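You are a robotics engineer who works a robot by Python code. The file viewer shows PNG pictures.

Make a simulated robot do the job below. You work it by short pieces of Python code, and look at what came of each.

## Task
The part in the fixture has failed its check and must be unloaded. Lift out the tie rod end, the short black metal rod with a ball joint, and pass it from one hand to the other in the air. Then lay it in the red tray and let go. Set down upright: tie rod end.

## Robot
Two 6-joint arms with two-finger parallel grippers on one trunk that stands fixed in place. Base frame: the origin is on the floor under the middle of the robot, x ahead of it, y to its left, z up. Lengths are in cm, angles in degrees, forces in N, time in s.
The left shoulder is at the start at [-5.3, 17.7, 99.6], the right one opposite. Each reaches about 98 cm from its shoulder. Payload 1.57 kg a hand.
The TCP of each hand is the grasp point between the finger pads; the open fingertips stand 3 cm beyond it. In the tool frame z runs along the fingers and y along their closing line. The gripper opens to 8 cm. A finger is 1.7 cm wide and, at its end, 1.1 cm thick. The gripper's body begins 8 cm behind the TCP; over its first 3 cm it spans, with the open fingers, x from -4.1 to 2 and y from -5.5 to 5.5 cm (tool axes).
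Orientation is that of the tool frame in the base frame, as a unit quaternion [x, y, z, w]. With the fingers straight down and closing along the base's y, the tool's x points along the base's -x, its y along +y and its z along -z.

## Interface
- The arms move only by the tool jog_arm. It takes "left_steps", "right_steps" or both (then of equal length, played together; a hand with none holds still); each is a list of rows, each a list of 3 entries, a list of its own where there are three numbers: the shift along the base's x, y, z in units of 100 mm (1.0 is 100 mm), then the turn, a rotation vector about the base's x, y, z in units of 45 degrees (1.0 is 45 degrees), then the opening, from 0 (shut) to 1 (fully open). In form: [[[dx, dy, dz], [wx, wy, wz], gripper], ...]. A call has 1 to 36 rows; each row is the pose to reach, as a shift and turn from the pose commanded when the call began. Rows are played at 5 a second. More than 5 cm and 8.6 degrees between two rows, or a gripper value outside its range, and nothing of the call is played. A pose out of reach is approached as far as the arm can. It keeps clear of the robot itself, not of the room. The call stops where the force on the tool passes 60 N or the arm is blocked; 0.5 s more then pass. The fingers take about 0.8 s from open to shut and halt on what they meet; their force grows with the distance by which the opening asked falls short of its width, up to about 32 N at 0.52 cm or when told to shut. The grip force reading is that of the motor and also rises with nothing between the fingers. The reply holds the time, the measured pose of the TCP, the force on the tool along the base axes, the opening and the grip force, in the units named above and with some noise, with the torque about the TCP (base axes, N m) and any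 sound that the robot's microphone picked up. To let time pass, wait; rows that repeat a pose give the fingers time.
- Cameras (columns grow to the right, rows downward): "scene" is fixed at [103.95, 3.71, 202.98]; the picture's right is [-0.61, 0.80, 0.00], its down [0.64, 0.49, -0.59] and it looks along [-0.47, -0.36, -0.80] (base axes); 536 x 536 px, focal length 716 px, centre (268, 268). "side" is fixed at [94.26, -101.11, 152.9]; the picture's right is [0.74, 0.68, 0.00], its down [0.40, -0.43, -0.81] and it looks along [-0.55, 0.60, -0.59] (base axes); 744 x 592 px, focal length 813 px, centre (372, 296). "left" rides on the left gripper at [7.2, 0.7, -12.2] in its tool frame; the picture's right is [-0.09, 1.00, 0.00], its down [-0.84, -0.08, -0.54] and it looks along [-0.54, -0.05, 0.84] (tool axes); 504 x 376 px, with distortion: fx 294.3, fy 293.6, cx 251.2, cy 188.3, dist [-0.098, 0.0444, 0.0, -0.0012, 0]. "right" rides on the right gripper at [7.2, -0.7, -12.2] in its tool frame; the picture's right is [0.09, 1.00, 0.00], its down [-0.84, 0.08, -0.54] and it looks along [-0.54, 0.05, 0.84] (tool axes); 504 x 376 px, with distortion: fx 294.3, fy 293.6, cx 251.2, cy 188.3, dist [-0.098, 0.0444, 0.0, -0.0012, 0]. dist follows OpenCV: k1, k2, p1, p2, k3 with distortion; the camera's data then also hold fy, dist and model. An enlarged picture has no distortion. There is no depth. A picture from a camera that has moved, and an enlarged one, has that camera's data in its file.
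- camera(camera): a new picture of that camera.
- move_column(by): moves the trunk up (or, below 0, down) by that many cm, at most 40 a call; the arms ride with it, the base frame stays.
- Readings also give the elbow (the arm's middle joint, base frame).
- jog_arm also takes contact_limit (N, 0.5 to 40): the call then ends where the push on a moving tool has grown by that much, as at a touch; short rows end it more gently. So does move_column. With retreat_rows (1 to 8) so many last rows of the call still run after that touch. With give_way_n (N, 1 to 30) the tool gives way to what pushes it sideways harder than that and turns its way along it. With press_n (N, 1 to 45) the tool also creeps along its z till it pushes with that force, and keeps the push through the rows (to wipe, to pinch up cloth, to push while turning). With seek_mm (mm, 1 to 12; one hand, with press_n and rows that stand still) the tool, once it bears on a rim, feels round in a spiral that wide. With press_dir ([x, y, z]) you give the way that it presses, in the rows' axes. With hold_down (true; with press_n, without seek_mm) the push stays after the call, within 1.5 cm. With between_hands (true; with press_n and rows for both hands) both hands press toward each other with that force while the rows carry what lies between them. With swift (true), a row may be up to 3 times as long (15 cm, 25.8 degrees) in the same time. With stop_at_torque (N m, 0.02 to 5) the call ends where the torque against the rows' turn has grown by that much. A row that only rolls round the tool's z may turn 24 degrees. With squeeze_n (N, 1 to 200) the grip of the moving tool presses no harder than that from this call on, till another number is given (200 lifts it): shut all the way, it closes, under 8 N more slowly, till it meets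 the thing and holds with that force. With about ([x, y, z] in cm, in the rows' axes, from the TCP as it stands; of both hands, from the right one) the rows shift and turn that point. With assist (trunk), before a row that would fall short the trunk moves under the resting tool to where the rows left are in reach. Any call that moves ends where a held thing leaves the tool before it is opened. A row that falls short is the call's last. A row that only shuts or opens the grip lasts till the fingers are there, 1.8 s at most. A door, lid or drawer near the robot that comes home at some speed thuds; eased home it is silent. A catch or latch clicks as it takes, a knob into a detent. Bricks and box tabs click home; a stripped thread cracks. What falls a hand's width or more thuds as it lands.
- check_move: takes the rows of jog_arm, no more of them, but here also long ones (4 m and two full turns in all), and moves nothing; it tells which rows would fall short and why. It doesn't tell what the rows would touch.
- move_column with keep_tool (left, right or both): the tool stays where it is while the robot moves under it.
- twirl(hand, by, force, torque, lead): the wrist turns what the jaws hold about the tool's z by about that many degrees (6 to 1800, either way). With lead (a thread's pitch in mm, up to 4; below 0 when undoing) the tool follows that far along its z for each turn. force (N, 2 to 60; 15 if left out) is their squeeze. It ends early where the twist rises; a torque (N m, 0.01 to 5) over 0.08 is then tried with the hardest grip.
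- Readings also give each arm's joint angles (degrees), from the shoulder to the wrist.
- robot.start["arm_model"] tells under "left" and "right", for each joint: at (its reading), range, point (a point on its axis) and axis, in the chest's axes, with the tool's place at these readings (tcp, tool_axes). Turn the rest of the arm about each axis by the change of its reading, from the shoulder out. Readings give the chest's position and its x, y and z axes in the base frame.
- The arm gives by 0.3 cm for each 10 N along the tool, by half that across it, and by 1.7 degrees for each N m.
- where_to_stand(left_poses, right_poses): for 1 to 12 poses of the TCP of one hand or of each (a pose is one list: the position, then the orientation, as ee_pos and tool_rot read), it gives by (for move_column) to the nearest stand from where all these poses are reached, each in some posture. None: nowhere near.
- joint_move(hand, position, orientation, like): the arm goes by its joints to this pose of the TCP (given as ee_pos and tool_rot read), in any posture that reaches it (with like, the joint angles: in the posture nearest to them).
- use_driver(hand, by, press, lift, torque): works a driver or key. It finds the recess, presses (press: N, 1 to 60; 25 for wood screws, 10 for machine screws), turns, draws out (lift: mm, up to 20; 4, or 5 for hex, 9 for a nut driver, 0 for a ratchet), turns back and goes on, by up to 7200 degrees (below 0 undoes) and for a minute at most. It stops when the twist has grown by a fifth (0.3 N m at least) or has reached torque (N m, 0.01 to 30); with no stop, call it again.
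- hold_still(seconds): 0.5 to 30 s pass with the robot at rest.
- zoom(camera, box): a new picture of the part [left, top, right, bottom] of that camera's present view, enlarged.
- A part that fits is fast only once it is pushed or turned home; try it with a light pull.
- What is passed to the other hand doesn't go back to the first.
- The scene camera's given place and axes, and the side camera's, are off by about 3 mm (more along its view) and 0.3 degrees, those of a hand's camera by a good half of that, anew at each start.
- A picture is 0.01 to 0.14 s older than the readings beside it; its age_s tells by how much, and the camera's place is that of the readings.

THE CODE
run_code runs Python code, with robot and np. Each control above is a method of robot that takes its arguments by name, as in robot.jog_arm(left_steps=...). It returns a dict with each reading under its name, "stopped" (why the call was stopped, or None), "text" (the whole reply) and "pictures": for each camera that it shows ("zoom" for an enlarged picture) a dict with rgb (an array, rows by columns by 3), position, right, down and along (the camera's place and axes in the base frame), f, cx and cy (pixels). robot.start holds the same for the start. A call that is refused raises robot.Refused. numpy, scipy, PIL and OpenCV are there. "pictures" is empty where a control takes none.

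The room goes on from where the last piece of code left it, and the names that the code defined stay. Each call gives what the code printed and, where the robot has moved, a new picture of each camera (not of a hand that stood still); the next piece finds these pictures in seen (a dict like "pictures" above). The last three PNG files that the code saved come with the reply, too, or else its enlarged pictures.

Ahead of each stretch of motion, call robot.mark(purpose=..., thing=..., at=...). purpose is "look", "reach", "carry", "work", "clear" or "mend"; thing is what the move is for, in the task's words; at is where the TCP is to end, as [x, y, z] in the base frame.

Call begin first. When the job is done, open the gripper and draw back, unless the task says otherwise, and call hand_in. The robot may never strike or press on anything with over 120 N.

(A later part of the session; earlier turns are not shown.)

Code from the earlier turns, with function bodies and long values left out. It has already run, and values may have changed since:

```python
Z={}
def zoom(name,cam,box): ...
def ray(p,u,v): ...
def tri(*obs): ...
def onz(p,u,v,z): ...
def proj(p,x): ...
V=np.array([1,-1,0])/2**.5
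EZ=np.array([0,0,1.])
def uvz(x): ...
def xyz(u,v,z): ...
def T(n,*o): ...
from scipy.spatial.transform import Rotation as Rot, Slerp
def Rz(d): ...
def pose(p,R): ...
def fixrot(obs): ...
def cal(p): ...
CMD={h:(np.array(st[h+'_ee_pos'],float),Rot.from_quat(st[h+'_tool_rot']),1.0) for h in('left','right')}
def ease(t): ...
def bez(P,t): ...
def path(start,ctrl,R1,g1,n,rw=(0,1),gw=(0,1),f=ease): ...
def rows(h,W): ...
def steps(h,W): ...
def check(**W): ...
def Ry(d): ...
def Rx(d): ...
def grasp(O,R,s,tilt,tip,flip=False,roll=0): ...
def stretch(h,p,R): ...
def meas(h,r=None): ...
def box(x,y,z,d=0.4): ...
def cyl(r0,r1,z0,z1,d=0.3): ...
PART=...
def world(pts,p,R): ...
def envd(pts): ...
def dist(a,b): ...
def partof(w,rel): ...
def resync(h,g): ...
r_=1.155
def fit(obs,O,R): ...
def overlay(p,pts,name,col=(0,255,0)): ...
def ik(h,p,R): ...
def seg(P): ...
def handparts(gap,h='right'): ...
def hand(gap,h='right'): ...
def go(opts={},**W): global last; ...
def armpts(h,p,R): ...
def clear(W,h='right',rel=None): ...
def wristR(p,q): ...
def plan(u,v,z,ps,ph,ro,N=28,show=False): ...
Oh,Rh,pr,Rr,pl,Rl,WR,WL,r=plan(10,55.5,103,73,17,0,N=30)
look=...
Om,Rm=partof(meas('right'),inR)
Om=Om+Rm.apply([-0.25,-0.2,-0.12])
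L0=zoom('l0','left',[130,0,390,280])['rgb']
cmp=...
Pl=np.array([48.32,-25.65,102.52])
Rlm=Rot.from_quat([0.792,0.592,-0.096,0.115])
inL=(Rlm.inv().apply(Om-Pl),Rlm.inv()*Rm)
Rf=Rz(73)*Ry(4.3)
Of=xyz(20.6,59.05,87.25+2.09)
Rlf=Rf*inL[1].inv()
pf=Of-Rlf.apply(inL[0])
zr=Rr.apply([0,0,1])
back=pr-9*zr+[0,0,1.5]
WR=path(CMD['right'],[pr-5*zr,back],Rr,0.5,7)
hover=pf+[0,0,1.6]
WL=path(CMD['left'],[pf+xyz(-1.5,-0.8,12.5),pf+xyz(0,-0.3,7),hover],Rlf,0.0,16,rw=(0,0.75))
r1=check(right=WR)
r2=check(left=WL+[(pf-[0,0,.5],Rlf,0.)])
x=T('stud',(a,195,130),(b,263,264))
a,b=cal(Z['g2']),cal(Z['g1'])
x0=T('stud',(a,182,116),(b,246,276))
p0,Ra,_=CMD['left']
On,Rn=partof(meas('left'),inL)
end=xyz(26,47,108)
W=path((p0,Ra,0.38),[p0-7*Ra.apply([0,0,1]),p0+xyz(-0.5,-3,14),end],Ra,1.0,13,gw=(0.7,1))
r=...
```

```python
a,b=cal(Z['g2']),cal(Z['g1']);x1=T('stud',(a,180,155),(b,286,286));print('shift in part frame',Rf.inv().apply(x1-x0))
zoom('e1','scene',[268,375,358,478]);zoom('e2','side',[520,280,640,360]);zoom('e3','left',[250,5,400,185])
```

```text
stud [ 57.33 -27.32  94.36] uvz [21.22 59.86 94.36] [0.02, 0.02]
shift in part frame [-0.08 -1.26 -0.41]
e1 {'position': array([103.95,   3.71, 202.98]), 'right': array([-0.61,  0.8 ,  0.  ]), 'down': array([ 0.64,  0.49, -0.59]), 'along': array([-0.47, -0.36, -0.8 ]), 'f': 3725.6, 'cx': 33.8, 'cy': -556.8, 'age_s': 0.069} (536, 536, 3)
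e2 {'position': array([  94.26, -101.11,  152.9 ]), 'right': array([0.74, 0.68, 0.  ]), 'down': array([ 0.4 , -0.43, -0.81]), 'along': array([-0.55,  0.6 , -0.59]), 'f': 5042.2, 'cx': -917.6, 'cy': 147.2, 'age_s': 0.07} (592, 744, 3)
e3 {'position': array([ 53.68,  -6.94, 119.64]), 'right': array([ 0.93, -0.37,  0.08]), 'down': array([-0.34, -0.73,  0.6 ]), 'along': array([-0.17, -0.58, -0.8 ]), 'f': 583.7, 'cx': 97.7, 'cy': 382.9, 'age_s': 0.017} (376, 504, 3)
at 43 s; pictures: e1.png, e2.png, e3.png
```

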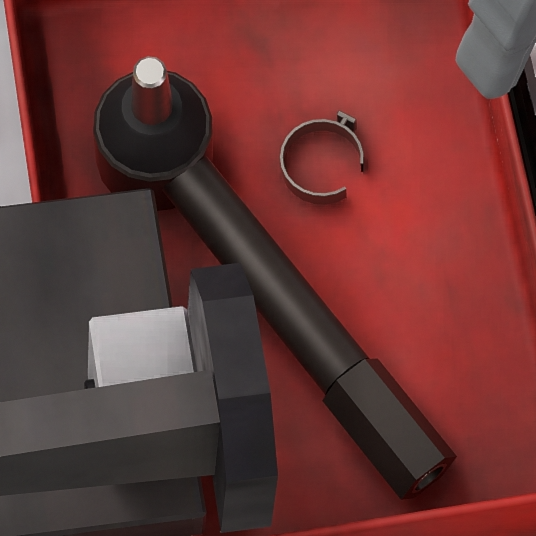

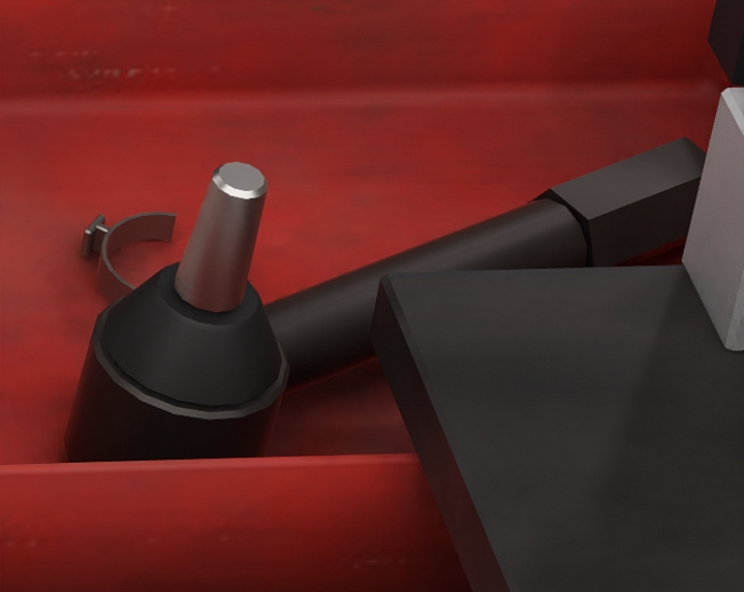

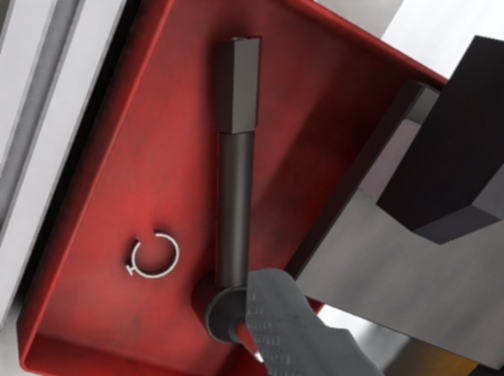

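```python
a,b,h=cal(Z['e1']),cal(Z['e2']),Z['e3']
obs=[(a,150,71,[0,0,5.56]),(b,240,177,[0,0,5.56]),
(a,331,391,[10.5,-r_/2,1]),(a,357,367,[10.5,r_/2,1]),(a,415,481,[14.5,-r_/2,1]),(a,443,458,[14.5,r_/2,1]),
(b,551,189,[10.5,r_/2,1]),(b,587,219,[10.5,-r_/2,1]),(b,685,137,[14.5,r_/2,1]),(a,153,125,[0,0,1.3]),(b,191,340,[0,0,1.3])]
Oe,Re=fit(obs,Of,Rf);print(uvz(Oe),Re.as_euler('ZYX',degrees=True),'lean',np.degrees(np.arccos(Re.apply([0,0,1])[2])))
sl=np.arctan((91.75-90.4)/15.5);nt=EZ*np.cos(sl)+V*np.sin(sl)
print('tray slope',np.degrees(sl),'tray normal in part frame',Re.inv().apply(nt))
Wp=world(PART,Oe,Re);hh=(Wp-xyz(22.75,52.95,87.25))@nt
print('housing low',hh[PART[:,0]<2.01].min(),PART[PART[:,0]<2.01][hh[PART[:,0]<2.01].argmin()],'hex low',hh[PART[:,0]>10].min(),envd(Wp))
overlay(a,Wp[::2],'o1.png');overlay(b,Wp[::2],'o2.png')
r=robot.hold_still(seconds=1.0);print(r['t'])
E=zoom('e2b','side',[520,280,640,360]);cmp(Z['e2']['rgb'],E['rgb'])
```

```text
res cm [ 0.04 -0.03  0.03  0.06  0.14 -0.32  0.22 -0.21 -0.03  0.   -0.01  0.05  0.1   0.1   0.15  0.13  0.15  0.1  -0.02 -0.12  0.13  0.09]
[20.89 59.59 88.78] [73.39  1.9   3.96] lean 4.395136155406649
tray slope 4.977716198480972 tray normal in part frame [-0.07 -0.01  1.  ]
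housing low 0.001724995294997922 [ 1.97  0.35 -1.95] hex low -0.12889257667777795 {'disc': 6.5, 'bracket': 1.5, 'cube': 5.1, 'clip': 2.1, 'pin': 31.3, 'walls': 1.1, 'clamp': 32.2, 'rail': 3.7, 'sensors': 26.2, 'table': 14.4}
44.3
e2b {'position': array([  94.26, -101.11,  152.9 ]), 'right': array([0.74, 0.68, 0.  ]), 'down': array([ 0.4 , -0.43, -0.81]), 'along': array([-0.55,  0.6 , -0.59]), 'f': 5042.2, 'cx': -917.6, 'cy': 147.2, 'age_s': 0.067} (592, 744, 3)
at 44 s; pictures: scene, side, o2.png, e2b.png, cmp.png
```

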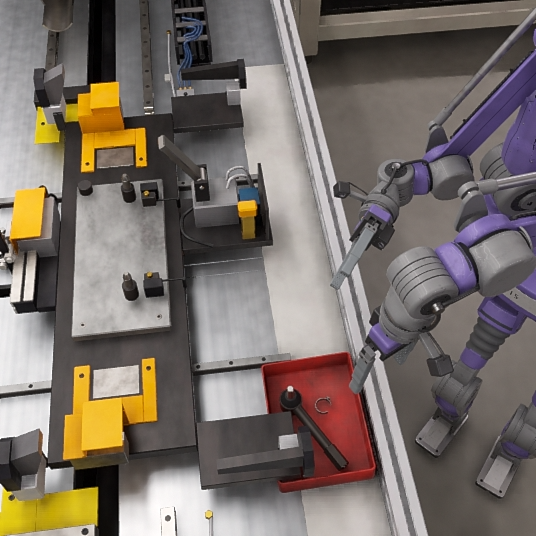

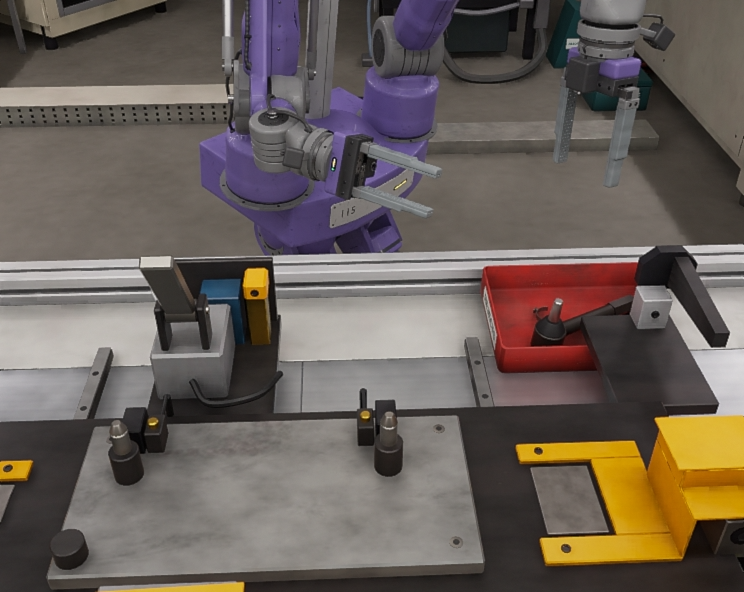

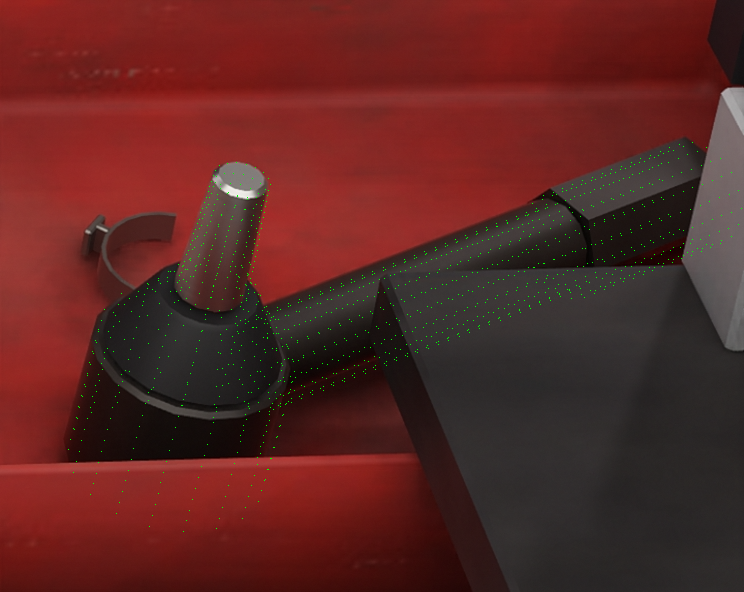

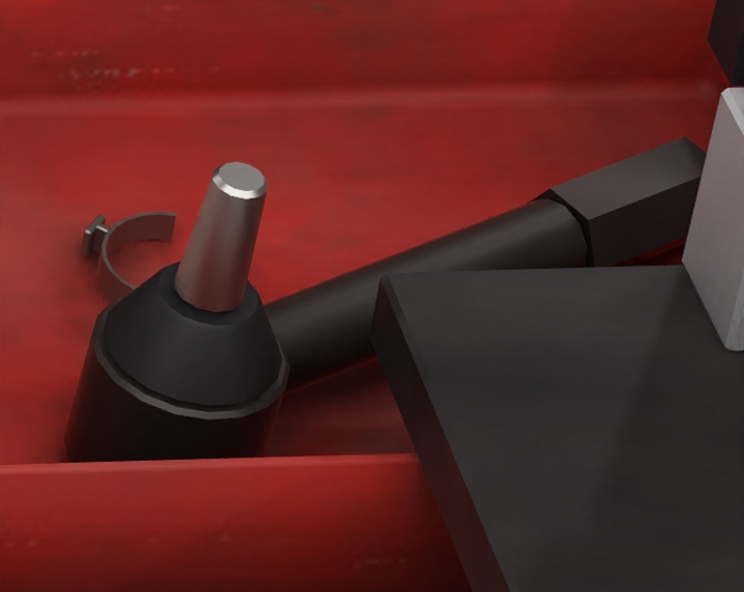

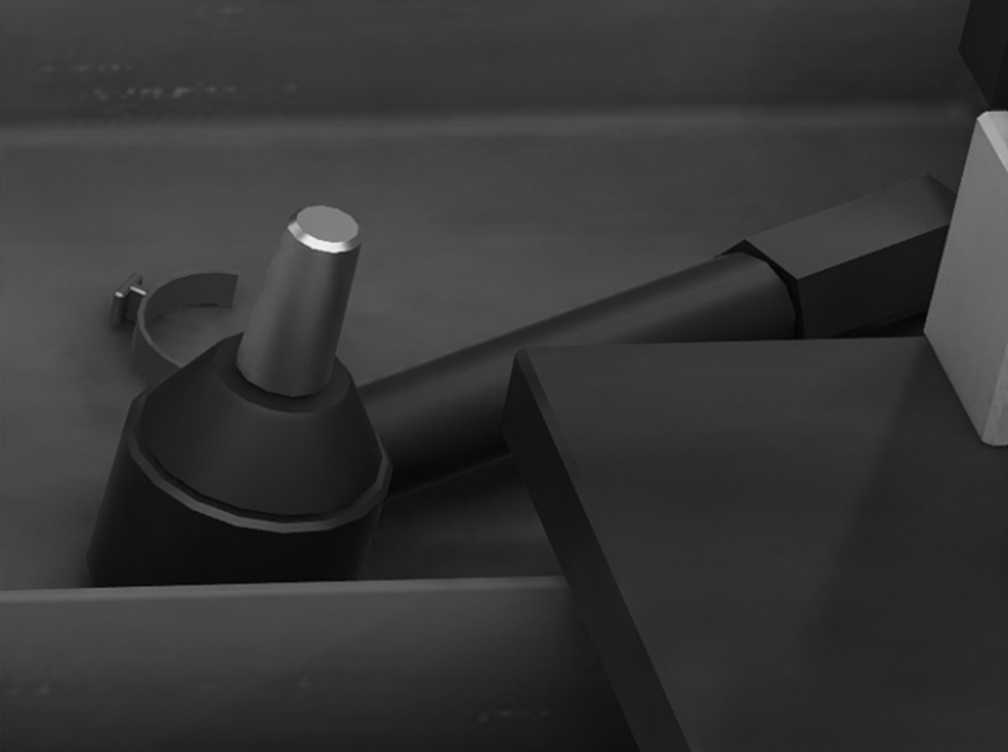

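Request:
hand_in()

```text
Handed in.
```

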